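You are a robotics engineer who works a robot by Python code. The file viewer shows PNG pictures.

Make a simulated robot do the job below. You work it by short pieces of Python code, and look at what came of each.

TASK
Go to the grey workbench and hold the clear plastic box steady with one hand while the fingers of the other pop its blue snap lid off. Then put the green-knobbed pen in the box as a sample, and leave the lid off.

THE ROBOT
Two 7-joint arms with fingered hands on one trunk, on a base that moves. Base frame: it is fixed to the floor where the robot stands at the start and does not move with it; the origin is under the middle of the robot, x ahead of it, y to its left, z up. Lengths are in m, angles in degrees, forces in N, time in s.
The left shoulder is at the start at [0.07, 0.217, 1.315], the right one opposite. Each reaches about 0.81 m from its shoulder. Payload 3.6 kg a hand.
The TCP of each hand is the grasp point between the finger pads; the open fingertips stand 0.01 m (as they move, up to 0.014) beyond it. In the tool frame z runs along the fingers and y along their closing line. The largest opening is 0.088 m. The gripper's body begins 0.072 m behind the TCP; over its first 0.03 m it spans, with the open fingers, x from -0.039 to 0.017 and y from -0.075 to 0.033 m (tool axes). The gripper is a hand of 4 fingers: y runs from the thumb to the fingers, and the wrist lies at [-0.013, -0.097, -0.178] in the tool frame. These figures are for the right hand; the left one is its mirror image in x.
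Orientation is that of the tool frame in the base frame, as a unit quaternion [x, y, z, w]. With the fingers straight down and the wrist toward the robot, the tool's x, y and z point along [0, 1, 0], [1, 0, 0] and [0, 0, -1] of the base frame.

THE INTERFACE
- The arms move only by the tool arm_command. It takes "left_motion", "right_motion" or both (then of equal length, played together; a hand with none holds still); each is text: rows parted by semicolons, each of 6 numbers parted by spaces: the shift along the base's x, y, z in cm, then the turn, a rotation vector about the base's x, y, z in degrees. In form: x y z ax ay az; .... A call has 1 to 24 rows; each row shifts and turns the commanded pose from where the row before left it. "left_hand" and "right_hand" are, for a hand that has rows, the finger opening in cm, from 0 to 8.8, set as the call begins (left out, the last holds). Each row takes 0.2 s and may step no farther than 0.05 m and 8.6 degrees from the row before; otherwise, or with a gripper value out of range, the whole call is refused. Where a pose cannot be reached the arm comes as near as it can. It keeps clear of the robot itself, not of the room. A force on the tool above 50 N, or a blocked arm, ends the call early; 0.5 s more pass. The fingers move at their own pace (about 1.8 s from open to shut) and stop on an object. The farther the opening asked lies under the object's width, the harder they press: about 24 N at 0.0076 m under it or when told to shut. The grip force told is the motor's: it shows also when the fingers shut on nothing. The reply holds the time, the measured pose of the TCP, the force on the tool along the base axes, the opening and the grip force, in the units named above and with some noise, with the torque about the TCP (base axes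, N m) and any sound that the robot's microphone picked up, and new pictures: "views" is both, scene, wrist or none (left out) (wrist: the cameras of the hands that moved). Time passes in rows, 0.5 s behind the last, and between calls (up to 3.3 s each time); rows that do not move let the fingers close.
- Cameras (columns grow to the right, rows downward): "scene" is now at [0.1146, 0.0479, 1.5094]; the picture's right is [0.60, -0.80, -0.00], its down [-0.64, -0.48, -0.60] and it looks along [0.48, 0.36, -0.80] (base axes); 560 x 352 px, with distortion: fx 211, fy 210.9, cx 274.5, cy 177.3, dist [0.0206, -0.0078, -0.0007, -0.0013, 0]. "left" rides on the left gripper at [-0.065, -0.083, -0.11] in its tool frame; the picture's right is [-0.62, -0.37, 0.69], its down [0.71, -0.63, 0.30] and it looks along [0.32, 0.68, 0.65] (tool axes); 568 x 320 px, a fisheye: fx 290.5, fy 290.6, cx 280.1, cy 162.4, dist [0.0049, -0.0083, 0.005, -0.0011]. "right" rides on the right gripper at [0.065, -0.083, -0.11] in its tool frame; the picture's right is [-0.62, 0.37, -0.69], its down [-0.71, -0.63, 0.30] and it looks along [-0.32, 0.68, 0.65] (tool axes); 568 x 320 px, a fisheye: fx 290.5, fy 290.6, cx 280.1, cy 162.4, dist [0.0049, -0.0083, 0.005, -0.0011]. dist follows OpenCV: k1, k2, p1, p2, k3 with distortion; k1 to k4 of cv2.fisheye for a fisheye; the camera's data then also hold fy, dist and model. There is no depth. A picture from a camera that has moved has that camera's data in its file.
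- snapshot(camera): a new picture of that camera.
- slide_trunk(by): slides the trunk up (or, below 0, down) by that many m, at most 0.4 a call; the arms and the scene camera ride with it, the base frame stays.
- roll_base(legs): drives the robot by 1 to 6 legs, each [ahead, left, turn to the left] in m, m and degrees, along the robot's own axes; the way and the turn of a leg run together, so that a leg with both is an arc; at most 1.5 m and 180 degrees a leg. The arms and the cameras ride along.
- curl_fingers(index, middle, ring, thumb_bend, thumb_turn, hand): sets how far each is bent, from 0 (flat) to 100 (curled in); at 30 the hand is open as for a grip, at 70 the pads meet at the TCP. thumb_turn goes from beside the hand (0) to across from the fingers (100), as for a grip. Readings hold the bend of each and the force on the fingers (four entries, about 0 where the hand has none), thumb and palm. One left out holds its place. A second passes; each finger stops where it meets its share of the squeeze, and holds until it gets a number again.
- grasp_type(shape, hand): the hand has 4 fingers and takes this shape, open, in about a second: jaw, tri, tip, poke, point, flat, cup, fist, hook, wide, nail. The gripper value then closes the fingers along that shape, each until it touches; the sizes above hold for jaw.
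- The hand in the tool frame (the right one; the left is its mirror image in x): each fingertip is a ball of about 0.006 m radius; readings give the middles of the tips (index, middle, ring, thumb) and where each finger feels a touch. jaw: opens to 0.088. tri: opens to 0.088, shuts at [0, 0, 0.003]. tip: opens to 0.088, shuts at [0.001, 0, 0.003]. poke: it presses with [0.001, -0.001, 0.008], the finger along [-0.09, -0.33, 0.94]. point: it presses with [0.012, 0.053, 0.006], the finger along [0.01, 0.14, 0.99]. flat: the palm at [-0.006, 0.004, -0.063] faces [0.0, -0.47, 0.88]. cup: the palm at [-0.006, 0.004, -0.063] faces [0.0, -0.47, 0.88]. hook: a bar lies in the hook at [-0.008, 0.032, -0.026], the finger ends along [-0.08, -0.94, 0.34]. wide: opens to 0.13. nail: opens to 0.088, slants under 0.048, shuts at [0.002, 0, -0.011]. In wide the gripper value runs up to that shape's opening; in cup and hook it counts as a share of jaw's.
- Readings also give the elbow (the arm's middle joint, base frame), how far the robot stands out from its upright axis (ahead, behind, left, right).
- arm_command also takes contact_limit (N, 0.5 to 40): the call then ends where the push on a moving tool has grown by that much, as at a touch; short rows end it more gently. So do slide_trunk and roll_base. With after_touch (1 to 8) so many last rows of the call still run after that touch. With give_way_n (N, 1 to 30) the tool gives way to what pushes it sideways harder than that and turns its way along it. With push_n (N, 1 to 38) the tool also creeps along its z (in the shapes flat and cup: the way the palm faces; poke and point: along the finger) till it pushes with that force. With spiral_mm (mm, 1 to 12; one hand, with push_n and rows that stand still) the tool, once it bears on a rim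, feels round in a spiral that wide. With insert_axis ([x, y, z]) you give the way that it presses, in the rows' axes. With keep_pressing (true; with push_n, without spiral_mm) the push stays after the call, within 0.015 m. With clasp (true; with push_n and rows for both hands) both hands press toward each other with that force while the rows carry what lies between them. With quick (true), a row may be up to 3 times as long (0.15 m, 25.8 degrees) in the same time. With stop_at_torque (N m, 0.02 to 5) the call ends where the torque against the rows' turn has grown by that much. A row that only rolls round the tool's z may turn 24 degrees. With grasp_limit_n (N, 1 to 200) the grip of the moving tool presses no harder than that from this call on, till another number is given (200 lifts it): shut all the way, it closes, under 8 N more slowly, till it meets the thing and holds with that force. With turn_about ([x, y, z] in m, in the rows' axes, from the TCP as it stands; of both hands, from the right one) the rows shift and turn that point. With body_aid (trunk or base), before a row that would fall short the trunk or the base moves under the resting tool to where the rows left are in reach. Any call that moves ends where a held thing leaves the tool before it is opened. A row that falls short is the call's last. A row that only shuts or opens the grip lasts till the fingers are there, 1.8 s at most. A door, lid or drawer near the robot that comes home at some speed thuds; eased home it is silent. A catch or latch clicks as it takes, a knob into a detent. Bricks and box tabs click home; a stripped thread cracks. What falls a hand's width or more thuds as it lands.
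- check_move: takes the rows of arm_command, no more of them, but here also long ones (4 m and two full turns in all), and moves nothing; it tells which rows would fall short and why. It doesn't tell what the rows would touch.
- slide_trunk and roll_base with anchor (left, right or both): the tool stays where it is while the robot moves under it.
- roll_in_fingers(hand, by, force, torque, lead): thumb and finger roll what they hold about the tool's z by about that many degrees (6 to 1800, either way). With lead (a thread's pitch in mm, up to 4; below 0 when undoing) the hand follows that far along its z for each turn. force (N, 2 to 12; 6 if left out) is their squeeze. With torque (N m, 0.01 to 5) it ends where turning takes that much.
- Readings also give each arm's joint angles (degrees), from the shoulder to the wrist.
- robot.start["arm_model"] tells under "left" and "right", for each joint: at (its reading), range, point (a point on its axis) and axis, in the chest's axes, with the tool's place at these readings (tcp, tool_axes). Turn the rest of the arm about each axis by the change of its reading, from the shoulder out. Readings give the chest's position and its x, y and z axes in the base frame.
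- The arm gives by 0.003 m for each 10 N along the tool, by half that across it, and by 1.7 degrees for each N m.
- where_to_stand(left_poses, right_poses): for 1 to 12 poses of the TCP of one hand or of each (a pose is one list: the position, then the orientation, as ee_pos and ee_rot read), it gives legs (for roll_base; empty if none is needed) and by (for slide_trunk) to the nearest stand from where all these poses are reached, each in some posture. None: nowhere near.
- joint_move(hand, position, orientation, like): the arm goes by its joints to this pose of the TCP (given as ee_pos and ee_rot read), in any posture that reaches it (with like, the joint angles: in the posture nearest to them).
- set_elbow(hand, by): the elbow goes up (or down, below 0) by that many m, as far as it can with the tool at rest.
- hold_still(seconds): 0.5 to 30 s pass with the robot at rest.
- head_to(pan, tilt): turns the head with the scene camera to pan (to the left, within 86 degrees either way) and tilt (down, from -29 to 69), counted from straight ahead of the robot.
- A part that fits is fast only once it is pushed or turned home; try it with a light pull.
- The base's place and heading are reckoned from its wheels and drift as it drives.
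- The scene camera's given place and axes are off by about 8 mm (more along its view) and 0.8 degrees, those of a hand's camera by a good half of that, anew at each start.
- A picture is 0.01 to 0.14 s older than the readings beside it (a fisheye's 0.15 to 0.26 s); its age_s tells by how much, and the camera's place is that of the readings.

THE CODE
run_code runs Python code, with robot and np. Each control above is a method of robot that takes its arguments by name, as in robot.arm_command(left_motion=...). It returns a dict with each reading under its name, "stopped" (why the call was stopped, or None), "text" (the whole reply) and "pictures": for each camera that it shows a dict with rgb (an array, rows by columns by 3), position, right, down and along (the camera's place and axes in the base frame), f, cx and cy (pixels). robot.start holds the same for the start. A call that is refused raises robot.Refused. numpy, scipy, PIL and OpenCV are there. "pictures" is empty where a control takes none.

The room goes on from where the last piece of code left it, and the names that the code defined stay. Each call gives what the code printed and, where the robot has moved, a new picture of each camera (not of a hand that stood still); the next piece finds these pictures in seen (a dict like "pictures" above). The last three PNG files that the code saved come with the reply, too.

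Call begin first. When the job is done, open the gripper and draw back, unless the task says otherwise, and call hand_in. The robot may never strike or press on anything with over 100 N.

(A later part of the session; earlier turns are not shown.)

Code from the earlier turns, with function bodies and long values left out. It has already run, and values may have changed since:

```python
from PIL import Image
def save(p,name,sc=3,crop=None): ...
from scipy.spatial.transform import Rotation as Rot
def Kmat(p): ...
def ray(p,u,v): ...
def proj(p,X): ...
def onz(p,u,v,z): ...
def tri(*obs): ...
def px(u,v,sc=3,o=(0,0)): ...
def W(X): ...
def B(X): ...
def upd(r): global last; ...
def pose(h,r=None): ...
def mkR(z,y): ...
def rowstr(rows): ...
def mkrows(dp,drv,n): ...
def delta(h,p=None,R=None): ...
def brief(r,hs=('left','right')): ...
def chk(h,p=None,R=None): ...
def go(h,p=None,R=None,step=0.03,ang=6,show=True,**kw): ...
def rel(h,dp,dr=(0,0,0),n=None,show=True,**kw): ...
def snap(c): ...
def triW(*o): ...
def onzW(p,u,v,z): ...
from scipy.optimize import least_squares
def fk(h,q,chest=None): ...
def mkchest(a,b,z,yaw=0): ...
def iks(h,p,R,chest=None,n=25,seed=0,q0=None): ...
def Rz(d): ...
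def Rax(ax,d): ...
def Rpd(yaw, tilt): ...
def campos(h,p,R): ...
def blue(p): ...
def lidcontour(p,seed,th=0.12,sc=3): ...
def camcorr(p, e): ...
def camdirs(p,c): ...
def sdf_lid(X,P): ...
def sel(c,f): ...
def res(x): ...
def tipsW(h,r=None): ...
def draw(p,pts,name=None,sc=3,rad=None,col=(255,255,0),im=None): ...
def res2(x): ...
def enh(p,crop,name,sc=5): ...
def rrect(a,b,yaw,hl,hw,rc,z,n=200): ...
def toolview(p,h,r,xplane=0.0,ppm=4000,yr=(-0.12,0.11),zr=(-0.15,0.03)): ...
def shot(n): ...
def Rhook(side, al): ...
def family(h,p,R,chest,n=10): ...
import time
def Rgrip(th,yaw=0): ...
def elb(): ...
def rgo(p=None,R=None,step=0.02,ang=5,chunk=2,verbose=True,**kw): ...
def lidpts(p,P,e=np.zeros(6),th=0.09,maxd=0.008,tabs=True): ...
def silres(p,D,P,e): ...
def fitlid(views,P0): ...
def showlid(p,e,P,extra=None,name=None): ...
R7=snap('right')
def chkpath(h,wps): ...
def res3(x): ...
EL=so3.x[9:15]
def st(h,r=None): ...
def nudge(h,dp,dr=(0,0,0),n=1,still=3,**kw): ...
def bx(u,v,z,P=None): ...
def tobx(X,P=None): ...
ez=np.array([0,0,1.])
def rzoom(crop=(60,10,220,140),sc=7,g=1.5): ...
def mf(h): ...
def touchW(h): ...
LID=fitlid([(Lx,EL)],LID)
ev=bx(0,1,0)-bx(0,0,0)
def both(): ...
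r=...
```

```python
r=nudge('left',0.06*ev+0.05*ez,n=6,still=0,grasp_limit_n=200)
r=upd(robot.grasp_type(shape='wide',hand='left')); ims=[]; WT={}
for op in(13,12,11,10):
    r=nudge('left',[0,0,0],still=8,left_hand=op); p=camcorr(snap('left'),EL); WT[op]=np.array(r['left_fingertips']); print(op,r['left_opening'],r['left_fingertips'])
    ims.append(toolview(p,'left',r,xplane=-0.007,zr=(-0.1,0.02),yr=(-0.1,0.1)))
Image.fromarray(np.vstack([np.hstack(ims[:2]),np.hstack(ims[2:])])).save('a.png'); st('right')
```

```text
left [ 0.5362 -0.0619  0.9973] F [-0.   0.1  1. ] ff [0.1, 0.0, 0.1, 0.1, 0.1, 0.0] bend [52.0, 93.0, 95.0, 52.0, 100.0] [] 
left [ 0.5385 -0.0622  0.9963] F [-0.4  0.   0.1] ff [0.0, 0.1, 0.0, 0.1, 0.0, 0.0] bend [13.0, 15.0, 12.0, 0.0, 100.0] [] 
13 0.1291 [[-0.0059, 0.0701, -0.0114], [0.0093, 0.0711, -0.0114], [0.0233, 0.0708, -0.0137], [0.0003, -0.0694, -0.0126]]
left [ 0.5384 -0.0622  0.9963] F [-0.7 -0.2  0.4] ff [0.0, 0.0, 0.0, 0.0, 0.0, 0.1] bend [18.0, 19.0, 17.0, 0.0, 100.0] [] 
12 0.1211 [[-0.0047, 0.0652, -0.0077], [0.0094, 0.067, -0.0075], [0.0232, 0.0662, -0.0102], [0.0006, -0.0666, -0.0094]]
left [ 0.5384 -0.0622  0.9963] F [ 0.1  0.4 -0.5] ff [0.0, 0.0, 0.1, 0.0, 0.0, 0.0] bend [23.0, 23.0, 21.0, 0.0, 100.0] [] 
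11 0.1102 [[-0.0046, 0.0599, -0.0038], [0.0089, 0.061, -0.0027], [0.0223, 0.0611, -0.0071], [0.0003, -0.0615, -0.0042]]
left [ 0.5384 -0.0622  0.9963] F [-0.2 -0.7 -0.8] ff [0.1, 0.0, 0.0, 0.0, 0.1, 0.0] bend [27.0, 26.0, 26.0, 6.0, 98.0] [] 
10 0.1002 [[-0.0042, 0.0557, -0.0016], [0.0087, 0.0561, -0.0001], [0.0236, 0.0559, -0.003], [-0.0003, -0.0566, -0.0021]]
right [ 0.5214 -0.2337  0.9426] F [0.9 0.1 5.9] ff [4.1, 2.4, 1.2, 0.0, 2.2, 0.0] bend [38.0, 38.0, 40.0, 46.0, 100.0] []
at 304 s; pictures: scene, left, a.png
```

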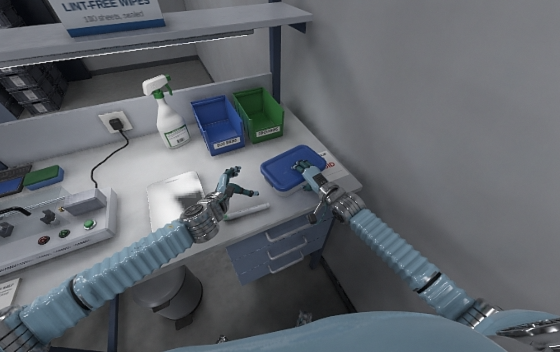

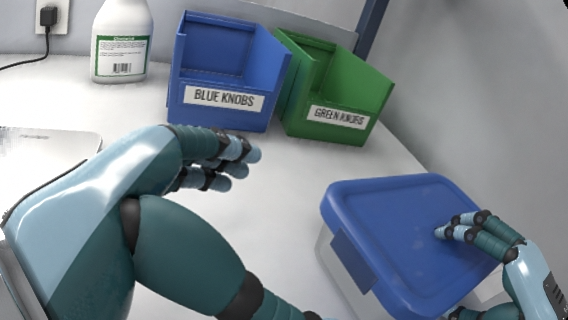

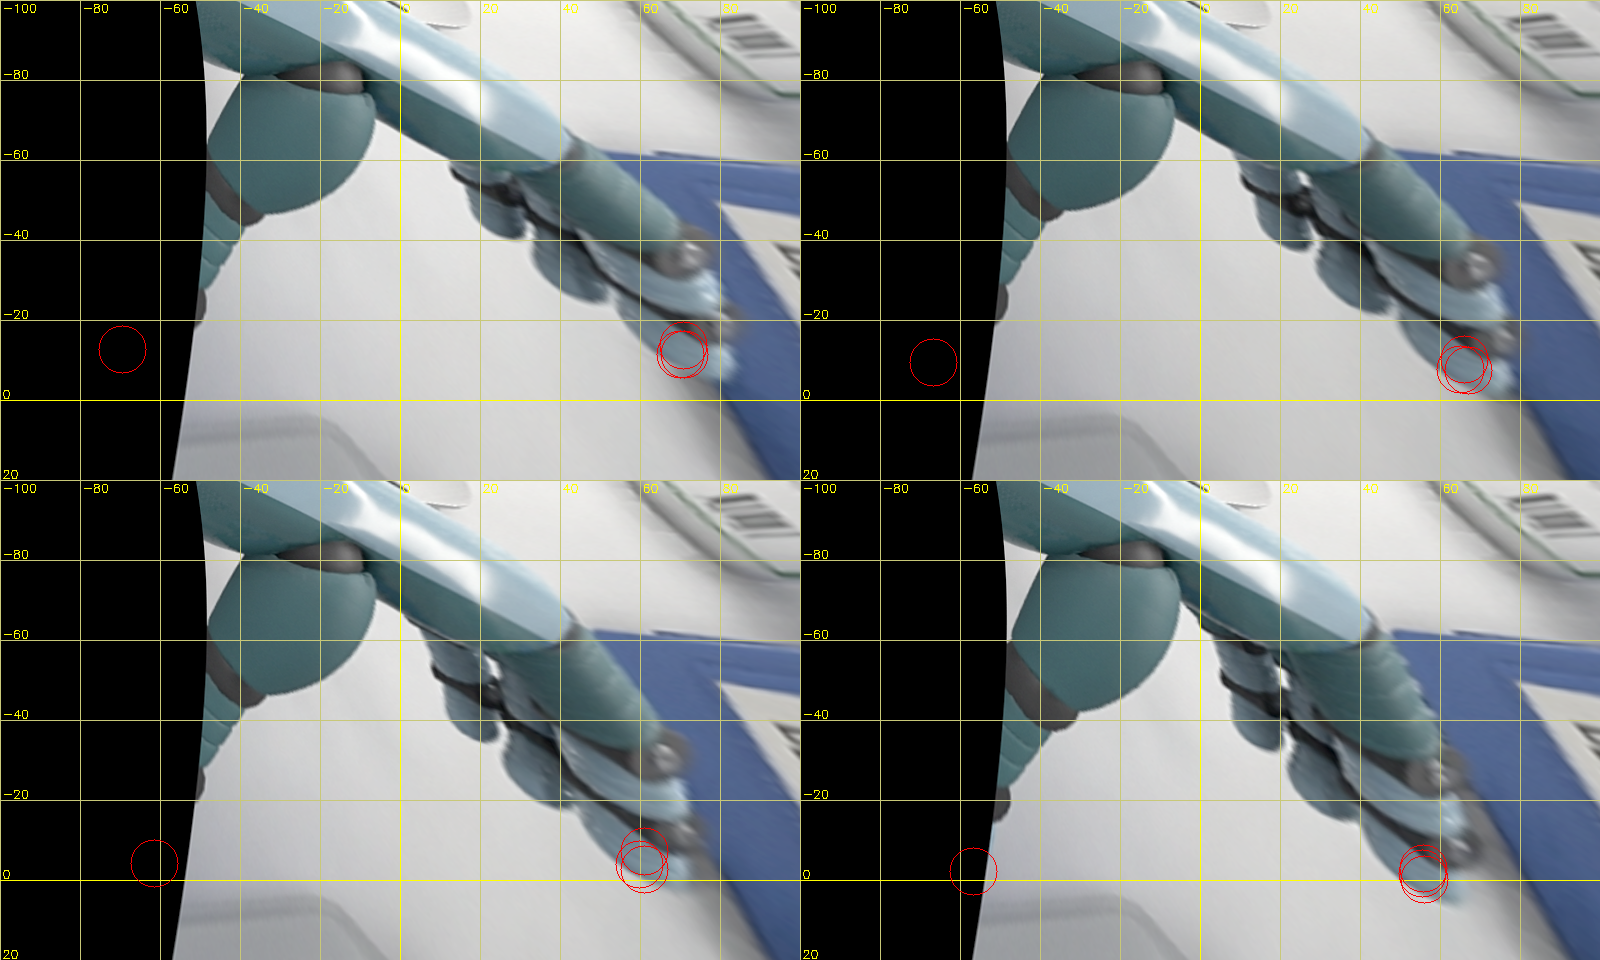

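```python
ZT=0.901
def sdf_rr(u,v,hw,hl,rc):
    a=np.abs(u)-(hw-rc); b=np.abs(v)-(hl-rc)
    return np.hypot(np.maximum(a,0),np.maximum(b,0))+np.minimum(np.maximum(a,b),0)-rc
def ext(d2,z,z0,z1):
    q=np.maximum(z0-z,z-z1); return np.hypot(np.maximum(d2,0),np.maximum(q,0))+np.minimum(np.maximum(d2,q),0)
def sd_body(X):
    t=(X[...,2]-ZT)*0.1; return ext(sdf_rr(X[...,0],X[...,1],0.056+t,0.091+t,0.019+t),X[...,2],ZT,0.96)
def sd_lid(X):
    a=ext(sdf_rr(X[...,0],X[...,1],0.0695,0.1055,0.029),X[...,2],0.952,0.968)
    b=ext(sdf_rr(X[...,0],np.abs(X[...,1])-0.1037,0.025,0.0017,0.0001),X[...,2],0.942,0.96)
    return np.minimum(a,b)
def handballs(o,sx=1):
    # left hand (sx=1); o in cm, wide shape. returns pts, radii, group
    ks=[10,11,12,13]; T=np.array([[np.interp(o,ks,[WT[k][i,j] for k in ks]) for j in range(3)] for i in range(4)])
    w=(o-8.8)/(13-8.8); L=lambda a,b:np.array(a)*(1-w)+np.array(b)*w
    segs=[]
    F=[((0.024,-0.069),L((0.036,-0.033),(0.054,-0.044)),L((0.044,-0.0115),(0.066,-0.024))),((0.027,-0.069),L((0.051,-0.037),(0.064,-0.049)),L((0.053,-0.012),(0.073,-0.026))),((0.022,-0.069),L((0.040,-0.036),(0.056,-0.047)),L((0.047,-0.014),(0.067,-0.027)))]
    for i,(m,p,d) in enumerate(F):
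        x=T[i,0]; xm=[-0.008,0.009,0.026][i]
        segs+= [((xm,*m),(x,*p),0.0078,0.007,i),((x,*p),(x,*d),0.007,0.006,i),((x,*d),T[i],0.006,0.0057,i)]
    ip=(0,np.interp(o,[10,11,13],[-0.052,-0.056,-0.056]),np.interp(o,[10,11,13],[-0.02,-0.023,-0.023]))
    segs+=[((0,-0.029,-0.075),(0,-0.033,-0.058),0.013,0.013,3),((0,-0.037,-0.046),ip,0.0095,0.008,3),(ip,T[3]+[0,-0.0012,0],0.0078,0.0072,3)]
    for x in(-0.006,0.01,0.028): segs.append(((x,0.018,-0.073),(x,-0.04,-0.10),0.011,0.014,4))
    segs.append(((0.013,-0.05,-0.115),(0.013,-0.097,-0.178),0.032,0.05,5))
    P=[];Rr=[];G=[]
    for a,b,ra,rb,g in segs:
        for t in np.linspace(0,1,9): P.append(np.array(a)*(1-t)+np.array(b)*t);Rr.append(ra*(1-t)+rb*t);G.append(g)
    P=np.array(P);P[:,0]*=sx
    return P,np.array(Rr),np.array(G)
OS=np.linspace(10,13,31); HB=[handballs(o) for o in OS]
def Rg(th,yw,rl): return Rz(yw)@Rax([0,1,0],0)@Rgrip(th)@Rot.from_euler('z',rl,degrees=True).as_matrix()
def grad(f,x): return np.array([(f(x+e)-f(x-e)) for e in np.eye(3)*1e-4])/2e-4
def evalgrip(th,yw,rl,v,z,verbose=False):
    R=Rg(th,yw,rl); best=None
    for k in range(len(OS)-1,-1,-1):
        P,rr,G=HB[k]; X0=P@R.T+[0,v,z]
        us=np.linspace(-0.02,0.02,41)
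        X=X0[None]+us[:,None,None]*np.array([1,0,0]); d=sd_body(X)-rr
        dt=d[:,G==3].min(1); df=d[:,G<3].min(1); j=np.argmax(np.minimum(dt,df)); gap=min(dt[j],df[j])
        if k==len(OS)-1: gap0=gap; u0=us[j]
        if gap<=0: break
    else: return None
    X=X[j]; d=d[j]; it=np.where(G==3)[0][d[G==3].argmin()]; jf=np.where(G<3)[0][d[G<3].argmin()]
    nt=grad(sd_body,X[it]); nf=grad(sd_body,X[jf]); ct=X[it]-nt*rr[it]; cf=X[jf]-nf*rr[jf]; l=(cf-ct)/np.linalg.norm(cf-ct)
    at=np.degrees(np.arccos(-nt@l)); af=np.degrees(np.arccos(nf@l))
    Xo=HB[-1][0]@R.T+[us[j],v,z]
    lid=min((sd_lid(X)-rr).min(),(sd_lid(Xo)-rr).min()); tab=min((X[:,2]-rr)[G<5].min(),(Xo[:,2]-rr)[G<5].min())-ZT; wr=(X[:,2]-rr)[G==5].min()-ZT
    return dict(o=OS[k],u=us[j],gap0=gap0,at=at,af=af,lid=lid,tab=tab,wr=wr,ct=ct,cf=cf,fd=[d[G==i].min() for i in range(3)],nt=nt,nf=nf)
out=[]
t=time.time()
for th in(18,25,32):
  for yw in(-15,-5,5,15):
    for rl in(-6,0,6):
      for v in(0.056,0.06,0.064,0.068,0.072):
        for z in(0.914,0.918,0.922,0.926,0.93):
            e=evalgrip(th,yw,rl,v,z)
            if e and e['gap0']>0.001 and e['lid']>0.002 and e['tab']>0.002 and e['wr']>0.018: out.append((max(e['at'],e['af']),th,yw,rl,v,z,e))
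out.sort(key=lambda t:t[0]); print(time.time()-t,len(out))
for o in out[:16]:
    e=o[-1]; print('ang %.0f/%.0f'%(e['at'],e['af']),o[1:6],'o %.1f u %.3f gap0 %.4f lid %.4f tab %.4f wr %.3f'%(e['o'],e['u'],e['gap0'],e['lid'],e['tab'],e['wr']),e['ct'].round(3),e['cf'].round(3),np.round(e['fd'],4))
```

```text
3.493696451187134 0
at 304 s; pictures: none, as the robot has not moved
```

```python
allr=[]
for th in(15,20,25,32):
  for yw in(-15,-5,5,15):
    for rl in(-10,-5,0,5,10):
      for v in(0.06,0.064,0.068,0.072,0.076,0.08):
        for z in(0.914,0.918,0.922,0.926,0.93):
            e=evalgrip(th,yw,rl,v,z)
            if e: allr.append((max(e['at'],e['af']),th,yw,rl,v,z,e))
def show(lst,n=12):
    for o in sorted(lst,key=lambda t:t[0])[:n]:
        e=o[-1]; print('ang %.0f/%.0f'%(e['at'],e['af']),o[1:6],'o %.1f u %.3f gap0 %.4f lid %.4f tab %.4f wr %.3f'%(e['o'],e['u'],e['gap0'],e['lid'],e['tab'],e['wr']),e['ct'].round(3),e['cf'].round(3),np.round(e['fd'],4))
print(len(allr))
show([o for o in allr if o[-1]['gap0']>0.0005 and o[-1]['lid']>0.001 and o[-1]['tab']>0.001 and o[-1]['wr']>0.01]); print()
show([o for o in allr if o[-1]['gap0']>0.000 and o[-1]['lid']>0.0 and o[-1]['tab']>0.0])
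```

```text
2377
ang 25/30 (25, 5, 5, 0.08, 0.922) o 11.2 u 0.001 gap0 0.0054 lid 0.0030 tab 0.0032 wr 0.022 [-0.055  0.081  0.921] [0.056 0.082 0.933] [-0.0004  0.0052  0.0126]
ang 25/31 (20, 5, 5, 0.08, 0.922) o 11.2 u 0.001 gap0 0.0060 lid 0.0058 tab 0.0020 wr 0.012 [-0.055  0.08   0.92 ] [0.056 0.083 0.933] [-0.      0.0052  0.012 ]
ang 26/31 (20, 5, 5, 0.08, 0.926) o 11.3 u 0.001 gap0 0.0056 lid 0.0022 tab 0.0060 wr 0.016 [-0.056  0.081  0.924] [0.057 0.084 0.938] [0.0002 0.0055 0.0122]
ang 28/32 (25, 5, 10, 0.08, 0.918) o 11.3 u 0.003 gap0 0.0057 lid 0.0024 tab 0.0018 wr 0.014 [-0.054  0.081  0.911] [0.057 0.082 0.935] [0.     0.0065 0.014 ]
ang 33/28 (20, 5, 5, 0.076, 0.922) o 11.6 u 0.000 gap0 0.0038 lid 0.0041 tab 0.0022 wr 0.012 [-0.055  0.084  0.924] [0.057 0.081 0.934] [-0.0003  0.0051  0.0109]
ang 29/34 (25, 5, 0, 0.08, 0.926) o 11.3 u -0.001 gap0 0.0053 lid 0.0025 tab 0.0022 wr 0.030 [-0.056  0.082  0.932] [0.055 0.085 0.933] [0.0002 0.0053 0.0124]
ang 26/34 (20, 5, 0, 0.08, 0.93) o 11.3 u -0.001 gap0 0.0056 lid 0.0023 tab 0.0048 wr 0.024 [-0.057  0.081  0.934] [0.055 0.085 0.937] [0.0001 0.0046 0.011 ]
ang 34/21 (15, -5, 0, 0.076, 0.93) o 11.4 u 0.003 gap0 0.0049 lid 0.0019 tab 0.0036 wr 0.013 [-0.054  0.085  0.933] [0.058 0.078 0.938] [-0.0004  0.0034  0.0069]
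ang 34/32 (15, 5, 0, 0.076, 0.93) o 11.7 u -0.002 gap0 0.0036 lid 0.0040 tab 0.0036 wr 0.013 [-0.056  0.085  0.936] [0.056 0.084 0.937] [-0.0002  0.0041  0.0087]
ang 26/35 (15, 5, 0, 0.08, 0.93) o 11.2 u -0.001 gap0 0.0063 lid 0.0052 tab 0.0036 wr 0.013 [-0.057  0.081  0.933] [0.055 0.085 0.936] [-0.0003  0.0035  0.0094]
ang 36/25 (20, -5, 5, 0.076, 0.922) o 11.4 u 0.005 gap0 0.0058 lid 0.0020 tab 0.0021 wr 0.012 [-0.053  0.085  0.919] [0.059 0.079 0.937] [0.0002 0.0058 0.0104]
ang 36/20 (15, -5, 0, 0.08, 0.93) o 11.2 u 0.004 gap0 0.0079 lid 0.0034 tab 0.0036 wr 0.013 [-0.054  0.086  0.932] [0.059 0.078 0.937] [0.0004 0.0038 0.0083]

ang 29/29 (15, 5, 5, 0.076, 0.922) o 11.5 u 0.000 gap0 0.0041 lid 0.0070 tab 0.0010 wr -0.004 [-0.055  0.083  0.921] [0.056 0.082 0.934] [-0.0006  0.0043  0.0098]
ang 30/29 (15, 5, 5, 0.076, 0.926) o 11.6 u 0.000 gap0 0.0037 lid 0.0033 tab 0.0050 wr 0.000 [-0.055  0.083  0.925] [0.057 0.082 0.938] [-0.0004  0.0047  0.01  ]
ang 25/30 (25, 5, 5, 0.08, 0.922) o 11.2 u 0.001 gap0 0.0054 lid 0.0030 tab 0.0032 wr 0.022 [-0.055  0.081  0.921] [0.056 0.082 0.933] [-0.0004  0.0052  0.0126]
ang 29/31 (32, 5, 5, 0.08, 0.918) o 11.2 u 0.001 gap0 0.0049 lid 0.0020 tab 0.0010 wr 0.031 [-0.055  0.082  0.919] [0.056 0.083 0.93 ] [-0.0005  0.0056  0.0138]
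ang 25/31 (20, 5, 5, 0.08, 0.922) o 11.2 u 0.001 gap0 0.0060 lid 0.0058 tab 0.0020 wr 0.012 [-0.055  0.08   0.92 ] [0.056 0.083 0.933] [-0.      0.0052  0.012 ]
ang 26/31 (20, 5, 5, 0.08, 0.926) o 11.3 u 0.001 gap0 0.0056 lid 0.0022 tab 0.0060 wr 0.016 [-0.056  0.081  0.924] [0.057 0.084 0.938] [0.0002 0.0055 0.0122]
ang 26/32 (20, 5, 10, 0.08, 0.918) o 11.3 u 0.002 gap0 0.0062 lid 0.0050 tab 0.0009 wr 0.000 [-0.055  0.081  0.91 ] [0.057 0.082 0.935] [-0.0004  0.0058  0.013 ]
ang 28/32 (25, 5, 10, 0.08, 0.918) o 11.3 u 0.003 gap0 0.0057 lid 0.0024 tab 0.0018 wr 0.014 [-0.054  0.081  0.911] [0.057 0.082 0.935] [0.     0.0065 0.014 ]
ang 30/32 (20, 5, 10, 0.08, 0.922) o 11.4 u 0.002 gap0 0.0058 lid 0.0014 tab 0.0050 wr 0.004 [-0.055  0.083  0.915] [0.057 0.082 0.939] [-0.0002  0.0061  0.0132]
ang 32/33 (20, 5, 10, 0.076, 0.918) o 11.6 u 0.002 gap0 0.0034 lid 0.0029 tab 0.0011 wr 0.000 [-0.054  0.083  0.913] [0.057 0.082 0.936] [-0.0004  0.006   0.0123]
ang 32/33 (32, 5, 0, 0.08, 0.922) o 11.3 u -0.001 gap0 0.0047 lid 0.0010 tab 0.0004 wr 0.039 [-0.056  0.083  0.93 ] [0.055 0.084 0.929] [0.0002 0.006  0.0141]
ang 33/28 (20, 5, 5, 0.076, 0.922) o 11.6 u 0.000 gap0 0.0038 lid 0.0041 tab 0.0022 wr 0.012 [-0.055  0.084  0.924] [0.057 0.081 0.934] [-0.0003  0.0051  0.0109]
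at 304 s; pictures: none, as the robot has not moved
```

```python
for i in range(3): r=nudge('right',[0,0,-0.003],n=2,still=1)
r=nudge('left',[0,0,0],still=6,left_hand=13)
Lx=snap('left'); Rx=snap('right')
P1=fitlid([(Lx,EL)],LID); 
LID[:3]=[0.5620,-0.2338,0.130]
showlid(Lx,EL,LID,None,'a.png'); showlid(Rx,np.zeros(6),LID,None,'b.png')
e=evalgrip(27,5,4,0.079,0.922); print({k:np.round(v,4) for k,v in e.items()})
R=Rg(27,5,4); P,rr,G=HB[-1]
for d in(0.05,0.04,0.03,0.02,0.01,0.005,0):
    X=P@R.T+[e['u'],0.079,0.922]-d*R[:,2]; print(d,(sd_lid(X)-rr).min().round(4),(sd_body(X)-rr).min().round(4))
```

```text
right [ 0.5198 -0.234   0.9423] F [-2.1  1.   9.3] ff [5.2, 2.7, 1.3, 0.1, 2.9, 0.0] bend [38.0, 38.0, 40.0, 46.0, 100.0] [] 
right [ 0.5198 -0.2333  0.9414] F [-1.6  0.4 12.6] ff [6.4, 3.4, 2.0, 0.1, 3.3, 0.1] bend [38.0, 37.0, 40.0, 46.0, 100.0] [] 
right [ 0.5207 -0.2331  0.9399] F [-1.7  0.1 14. ] ff [6.2, 4.1, 2.4, 0.0, 3.0, 0.0] bend [37.0, 36.0, 39.0, 46.0, 100.0] [] 
left [ 0.5372 -0.0621  0.9981] F [-0.4 -0.2 -0.4] ff [0.0, 0.0, 0.0, 0.1, 0.0, 0.0] bend [13.0, 15.0, 12.0, 0.0, 100.0] [] 
lid [ 0.566  -0.2343  0.2082] rms mm 2.1127789690793666 116
{'o': np.float64(11.4), 'u': np.float64(0.001), 'gap0': np.float64(0.0048), 'at': np.float64(30.6874), 'af': np.float64(28.877), 'lid': np.float64(0.0023), 'tab': np.float64(0.0029), 'wr': np.float64(0.0265), 'ct': array([-0.0549,  0.083 ,  0.9244]), 'cf': array([0.0572, 0.0825, 0.933 ]), 'fd': array([0.0006, 0.0064, 0.0135]), 'nt': array([-0.8524,  0.5229, -0.1   ]), 'nf': array([ 0.888 ,  0.4597, -0.1   ])}
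0.05 0.0282 0.0385
0.04 0.0211 0.0314
0.03 0.014 0.0239
0.02 0.0087 0.0164
0.01 0.0064 0.0087
0.005 0.0053 0.005
0 0.0037 0.0014
at 311 s; pictures: scene, left, a.png, b.png
```

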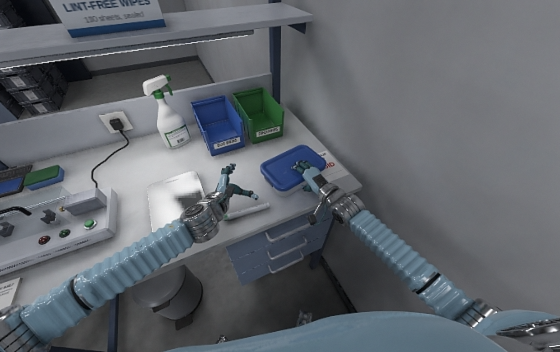

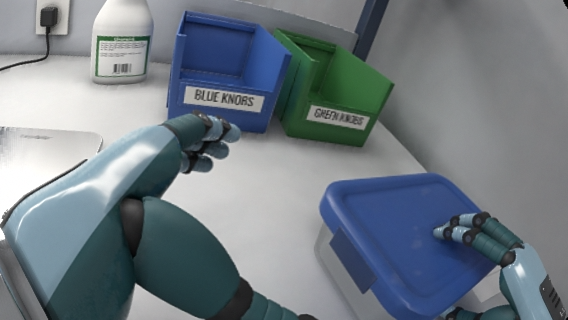

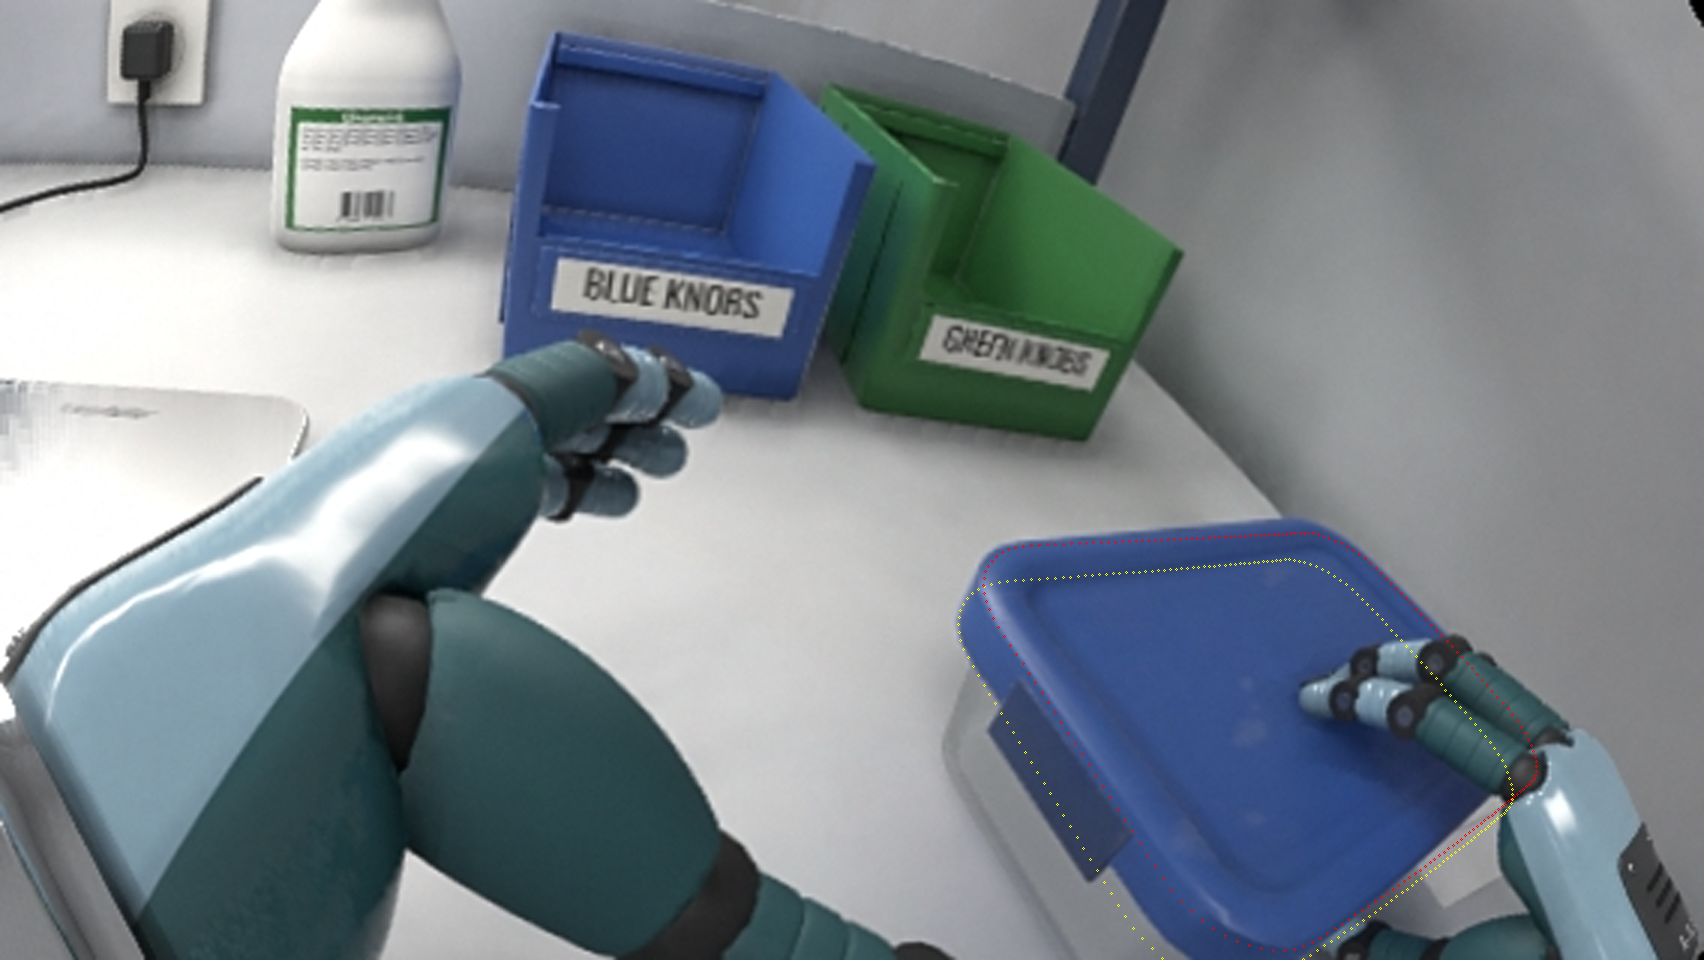

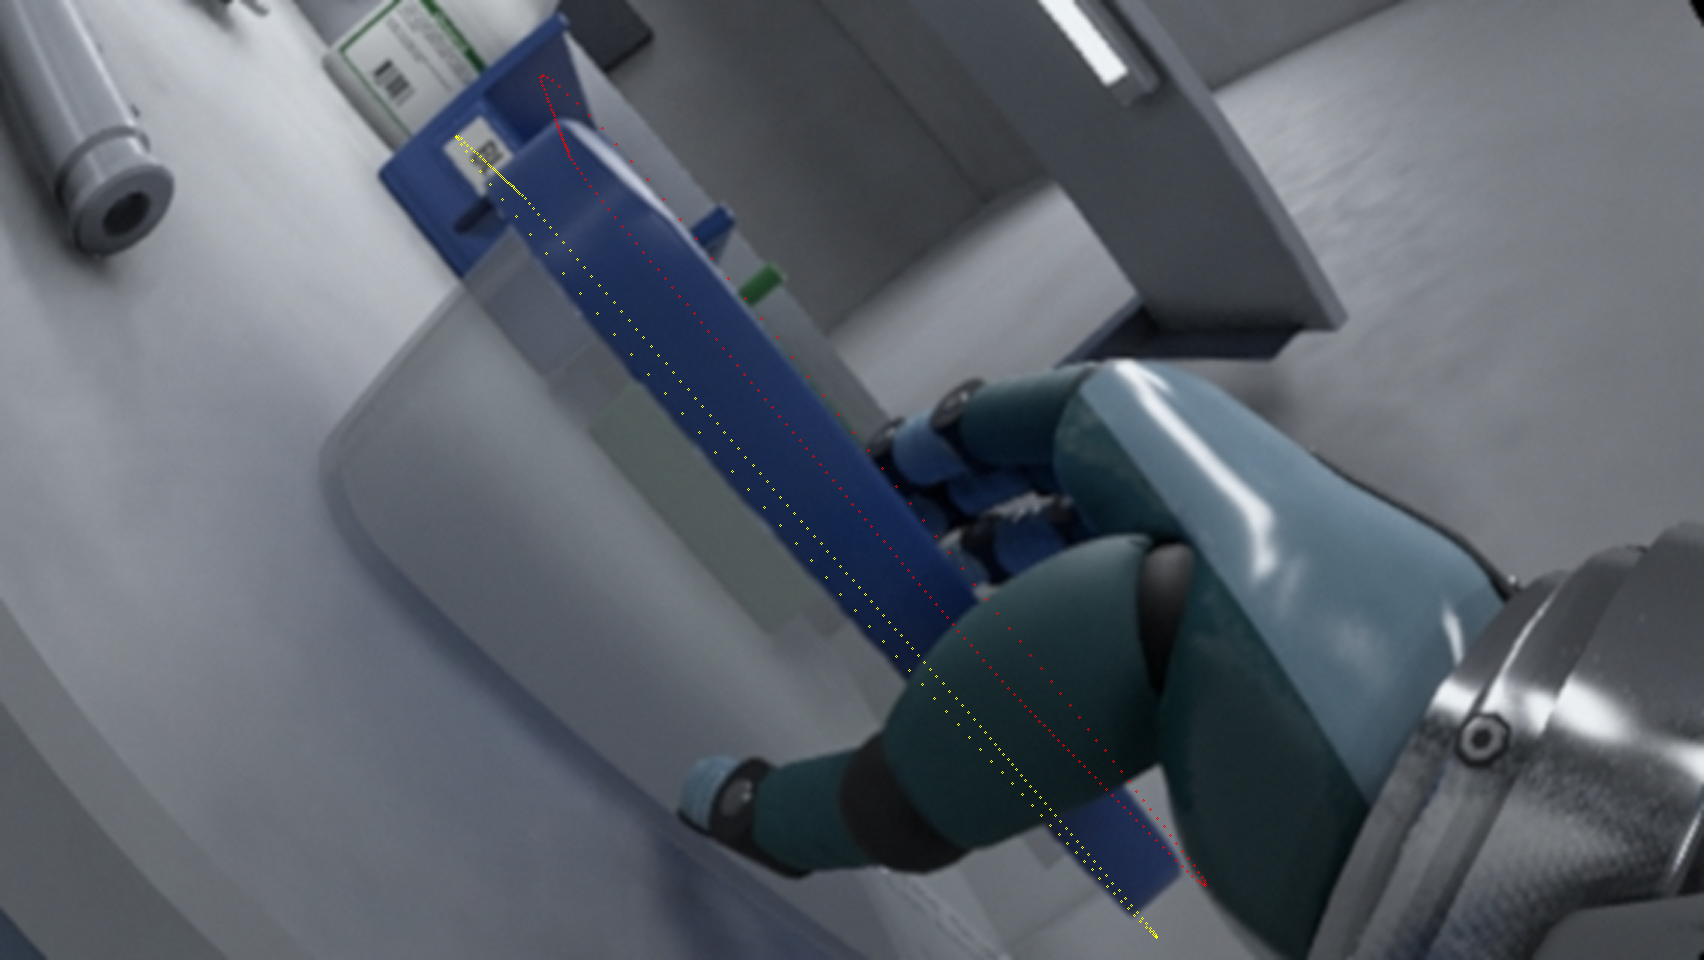

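```python
r=nudge('right',[0,0,0.012],n=4,still=2)
r=nudge('right',[0,0,0.0],still=5,right_hand=8.0)
r=nudge('right',[-0.03,0,0.05],n=5,still=2); print(elb())
def fitlid4(views,P0,zfree=True):
    P=P0.copy()
    for it in range(2):
        ob=[(p,lidpts(p,P,e,maxd=0.007 if it==0 else 0.004)[1],e) for p,e in views]
        mk=lambda x:np.r_[x[:3],P0[3:6],P0[6]+x[3],P0[7]+x[3],P0[8]]
        f=lambda x:np.concatenate([silres(p,D,mk(x),e)/0.0007 for p,D,e in ob]+[[x[3]/0.004]])
        so=least_squares(f,np.r_[P[:3],0],x_scale=0.01,loss='cauchy'); P=mk(so.x)
    print('lid',so.x,'rms mm',0.7*np.sqrt(np.mean(so.fun**2)),len(so.fun)); return P
La=snap('left'); Ra=snap('right')
Pa=fitlid4([(La,EL)],LID); Pb=fitlid4([(Ra,np.zeros(6))],LID)
showlid(La,EL,Pa,None,'a.png'); showlid(Ra,np.zeros(6),Pb,tipsW('right'),'b.png');
```

```text
right [ 0.5208 -0.2336  0.9432] F [-0.1  0.3  3.8] ff [3.2, 1.7, 0.6, 0.0, 1.8, 0.1] bend [39.0, 38.0, 41.0, 45.0, 100.0] [] 
right [ 0.5211 -0.2354  0.946 ] F [0.  0.2 0.2] ff [0.1, 0.1, 0.1, 0.0, 0.0, 0.0] bend [33.0, 34.0, 34.0, 33.0, 98.0] [] 
right [ 0.491  -0.234   0.9914] F [-0.1  0.2 -1. ] ff [0.0, 0.1, 0.0, 0.0, 0.1, 0.0] bend [33.0, 34.0, 34.0, 33.0, 98.0] [] 
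[-0.0201 -0.3157  1.0437]
lid [ 0.566  -0.2334  0.1937 -0.0005] rms mm 0.5687648511349451 105
lid [ 0.5679 -0.2296  0.1778  0.0007] rms mm 1.169115082770219 135
at 319 s; pictures: scene, right, a.png, b.png
```

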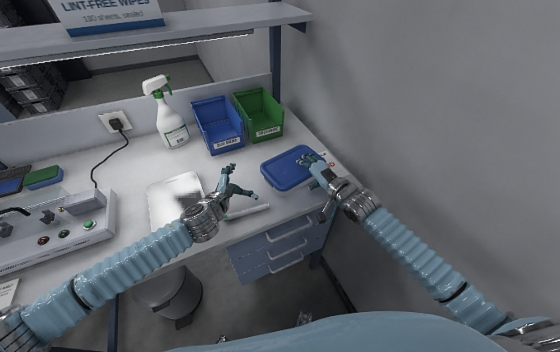

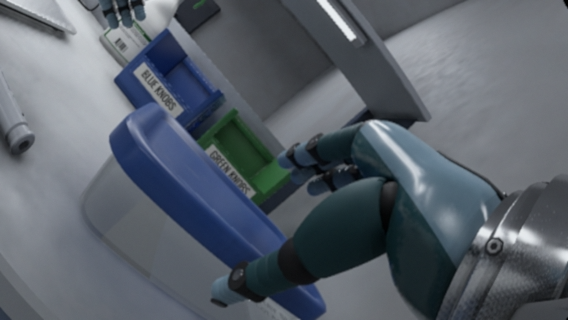

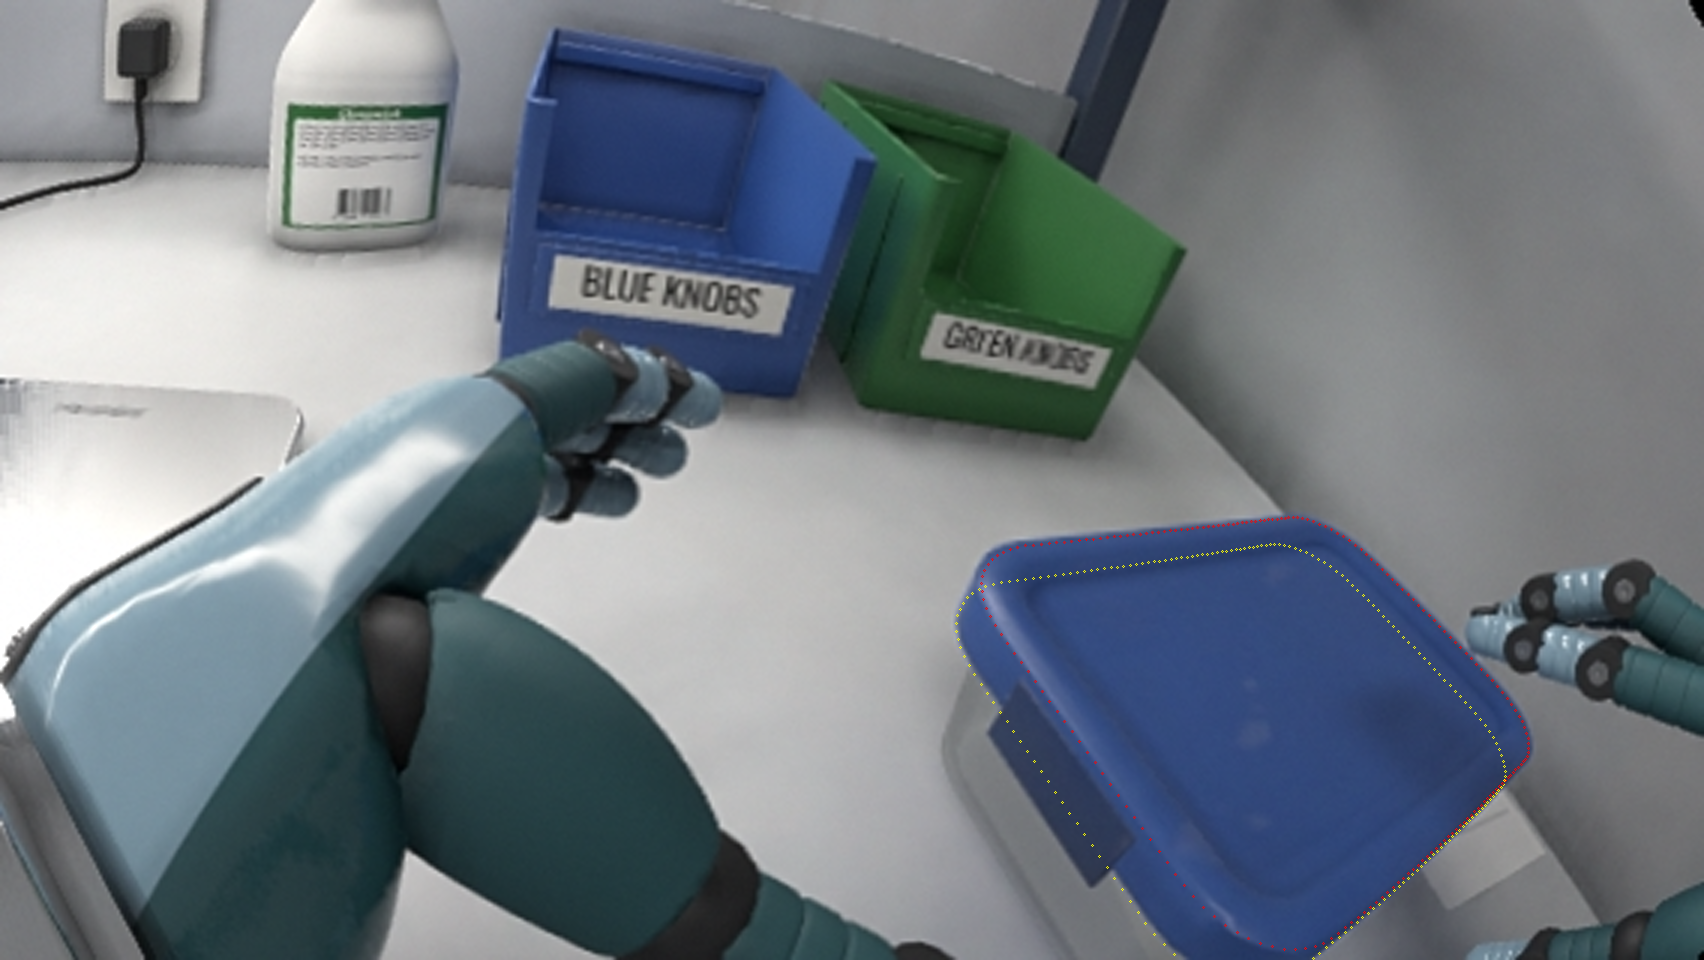

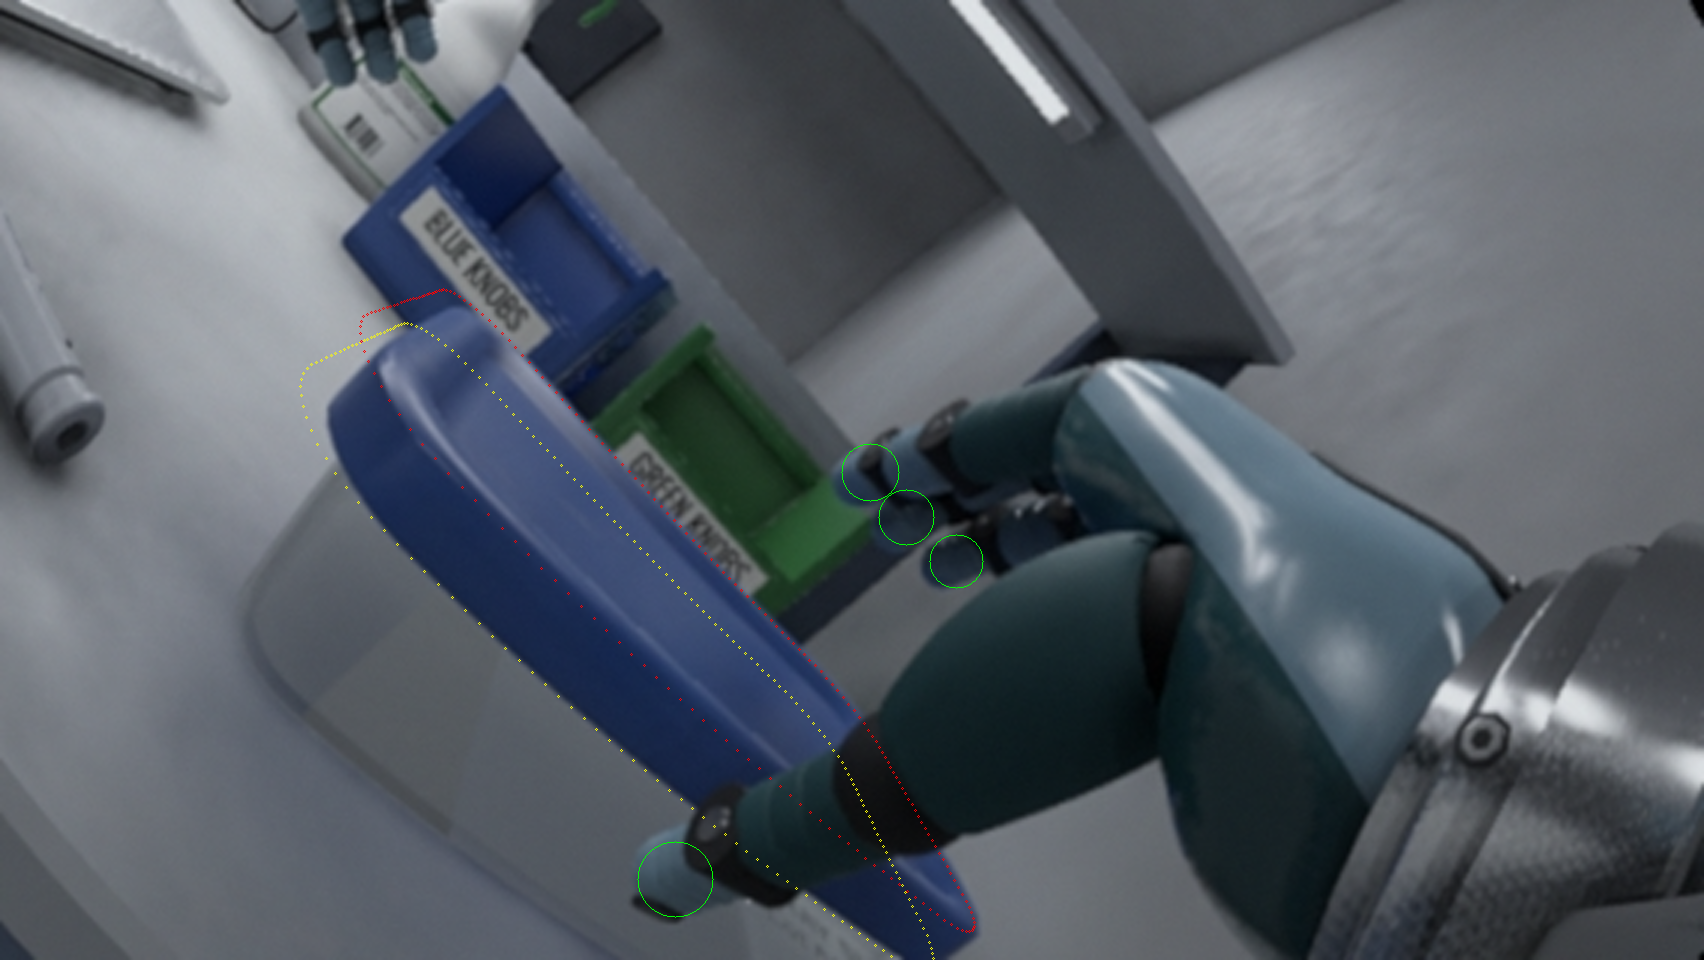

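```python
LID=Pa.copy(); LID[6]+=0.001; LID[7]+=0.001
P7=np.r_[0.5471,-0.2453,0.0063,LID[3:]]
def cleanpts(p,P,f):
    q=p; uv=(proj(q,B([P[0],P[1],P[7]]))[0]+.5)*3-.5
    c=lidcontour(p,(int(uv[0]),int(uv[1])),th=0.11)[::10]; c=np.array([x for x in c if f(*x)]); return camdirs(p,c)
D7=cleanpts(R7,P7,lambda u,v:v<950 and u<690 and v>470 and not(u>610 and v>820))
Da=cleanpts(Ra,LID,lambda u,v:(u<400 and v>345) or (u<680 and v>0.95*u+40 and v<790 and v>450) or (u>930 and 870<v<950) or (600<u<760 and 440<v<610 and v>u-175))
TRa=tipsW('right'); tobs=list(zip(TRa,[(859,480),(896,525),(948,565),(676,869)]))
def resR(e):
    o=[silres(R7,D7,P7,e)/0.001,silres(Ra,Da,LID,e)/0.001,e[:3]/0.006,e[3:]/0.004]
    q=camcorr(Ra,e)
    for X,uv in tobs:
        oo,d=ray(q,*px(*uv)); o.append(((np.eye(3)-np.outer(d,d))@(B(X)-oo))/0.0005)
    return np.concatenate(o)
sr=least_squares(resR,np.zeros(6),x_scale=0.01,loss='cauchy'); ER=sr.x; print(ER,np.median(np.abs(sr.fun)),len(D7),len(Da))
showlid(Ra,ER,LID,tipsW('right'),'b.png')
yaw=np.degrees(LID[2]); ev=bx(0,1,0)-bx(0,0,0); eu=bx(1,0,0)-bx(0,0,0)
RG=Rz(yaw)@Rg(27,5,4); pG=bx(0.001,0.081,0.923)
chkpath('left',[(pG-0.07*RG[:,2]+0.01*ez,RG),(pG,RG)])
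r=go('left',pG-0.07*RG[:,2]+0.01*ez,RG,step=0.01,contact_limit=3)
r=go('left',pG-0.025*RG[:,2],RG,step=0.008,contact_limit=2); print(tobx(tipsW('left')))
Lx=snap('left'); showlid(Lx,EL,LID,tipsW('left'),'a.png');
```

```text
[ 0.0156  0.001   0.002  -0.001   0.0016 -0.0049] 0.23970314110177693 99 77
every row is in reach
left fingertips at the last pose, as now bent (base frame): [[0.587, 0.224, 0.94], [0.584, 0.229, 0.927], [0.578, 0.236, 0.916], [0.488, 0.124, 0.927]]
left p [ 0.5347 -0.0926  0.9678] z [ 0.25 -0.86 -0.46] y [0.97 0.25 0.06] F [0.6 0.3 0.4] open 0.1295 grip 0.1 ff [0.1, 0.0, 0.1, 0.0, 0.0, 0.0]
    q [32.9, 31.0, -66.0, 101.3, -21.5, -43.7, 141.7] elb [0.3   0.347 1.063] bend [13.0, 15.0, 12.0, 0.0, 100.0]
   > left joints allow a turn about the tool's z of: [40.0, -130.0]
   > stops so far: 1
left p [ 0.5435 -0.1329  0.9336] z [ 0.25 -0.86 -0.45] y [0.97 0.24 0.07] F [0.1 0.3 0.3] open 0.1295 grip 0.2 ff [0.1, 0.1, 0.1, 0.0, 0.0, 0.0]
    q [33.2, 21.3, -67.0, 88.0, -28.5, -39.9, 145.5] elb [0.294 0.301 1.048] bend [13.0, 15.0, 12.0, 0.0, 100.0]
   > left joints allow a turn about the tool's z of: [40.0, -130.0]
   > stops so far: 1
[[ 0.065   0.115   0.9486]
 [ 0.068   0.1203  0.9352]
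 [ 0.0683  0.1298  0.9239]
 [-0.0738  0.1108  0.9342]]
at 325 s; pictures: scene, left, b.png, a.png
```

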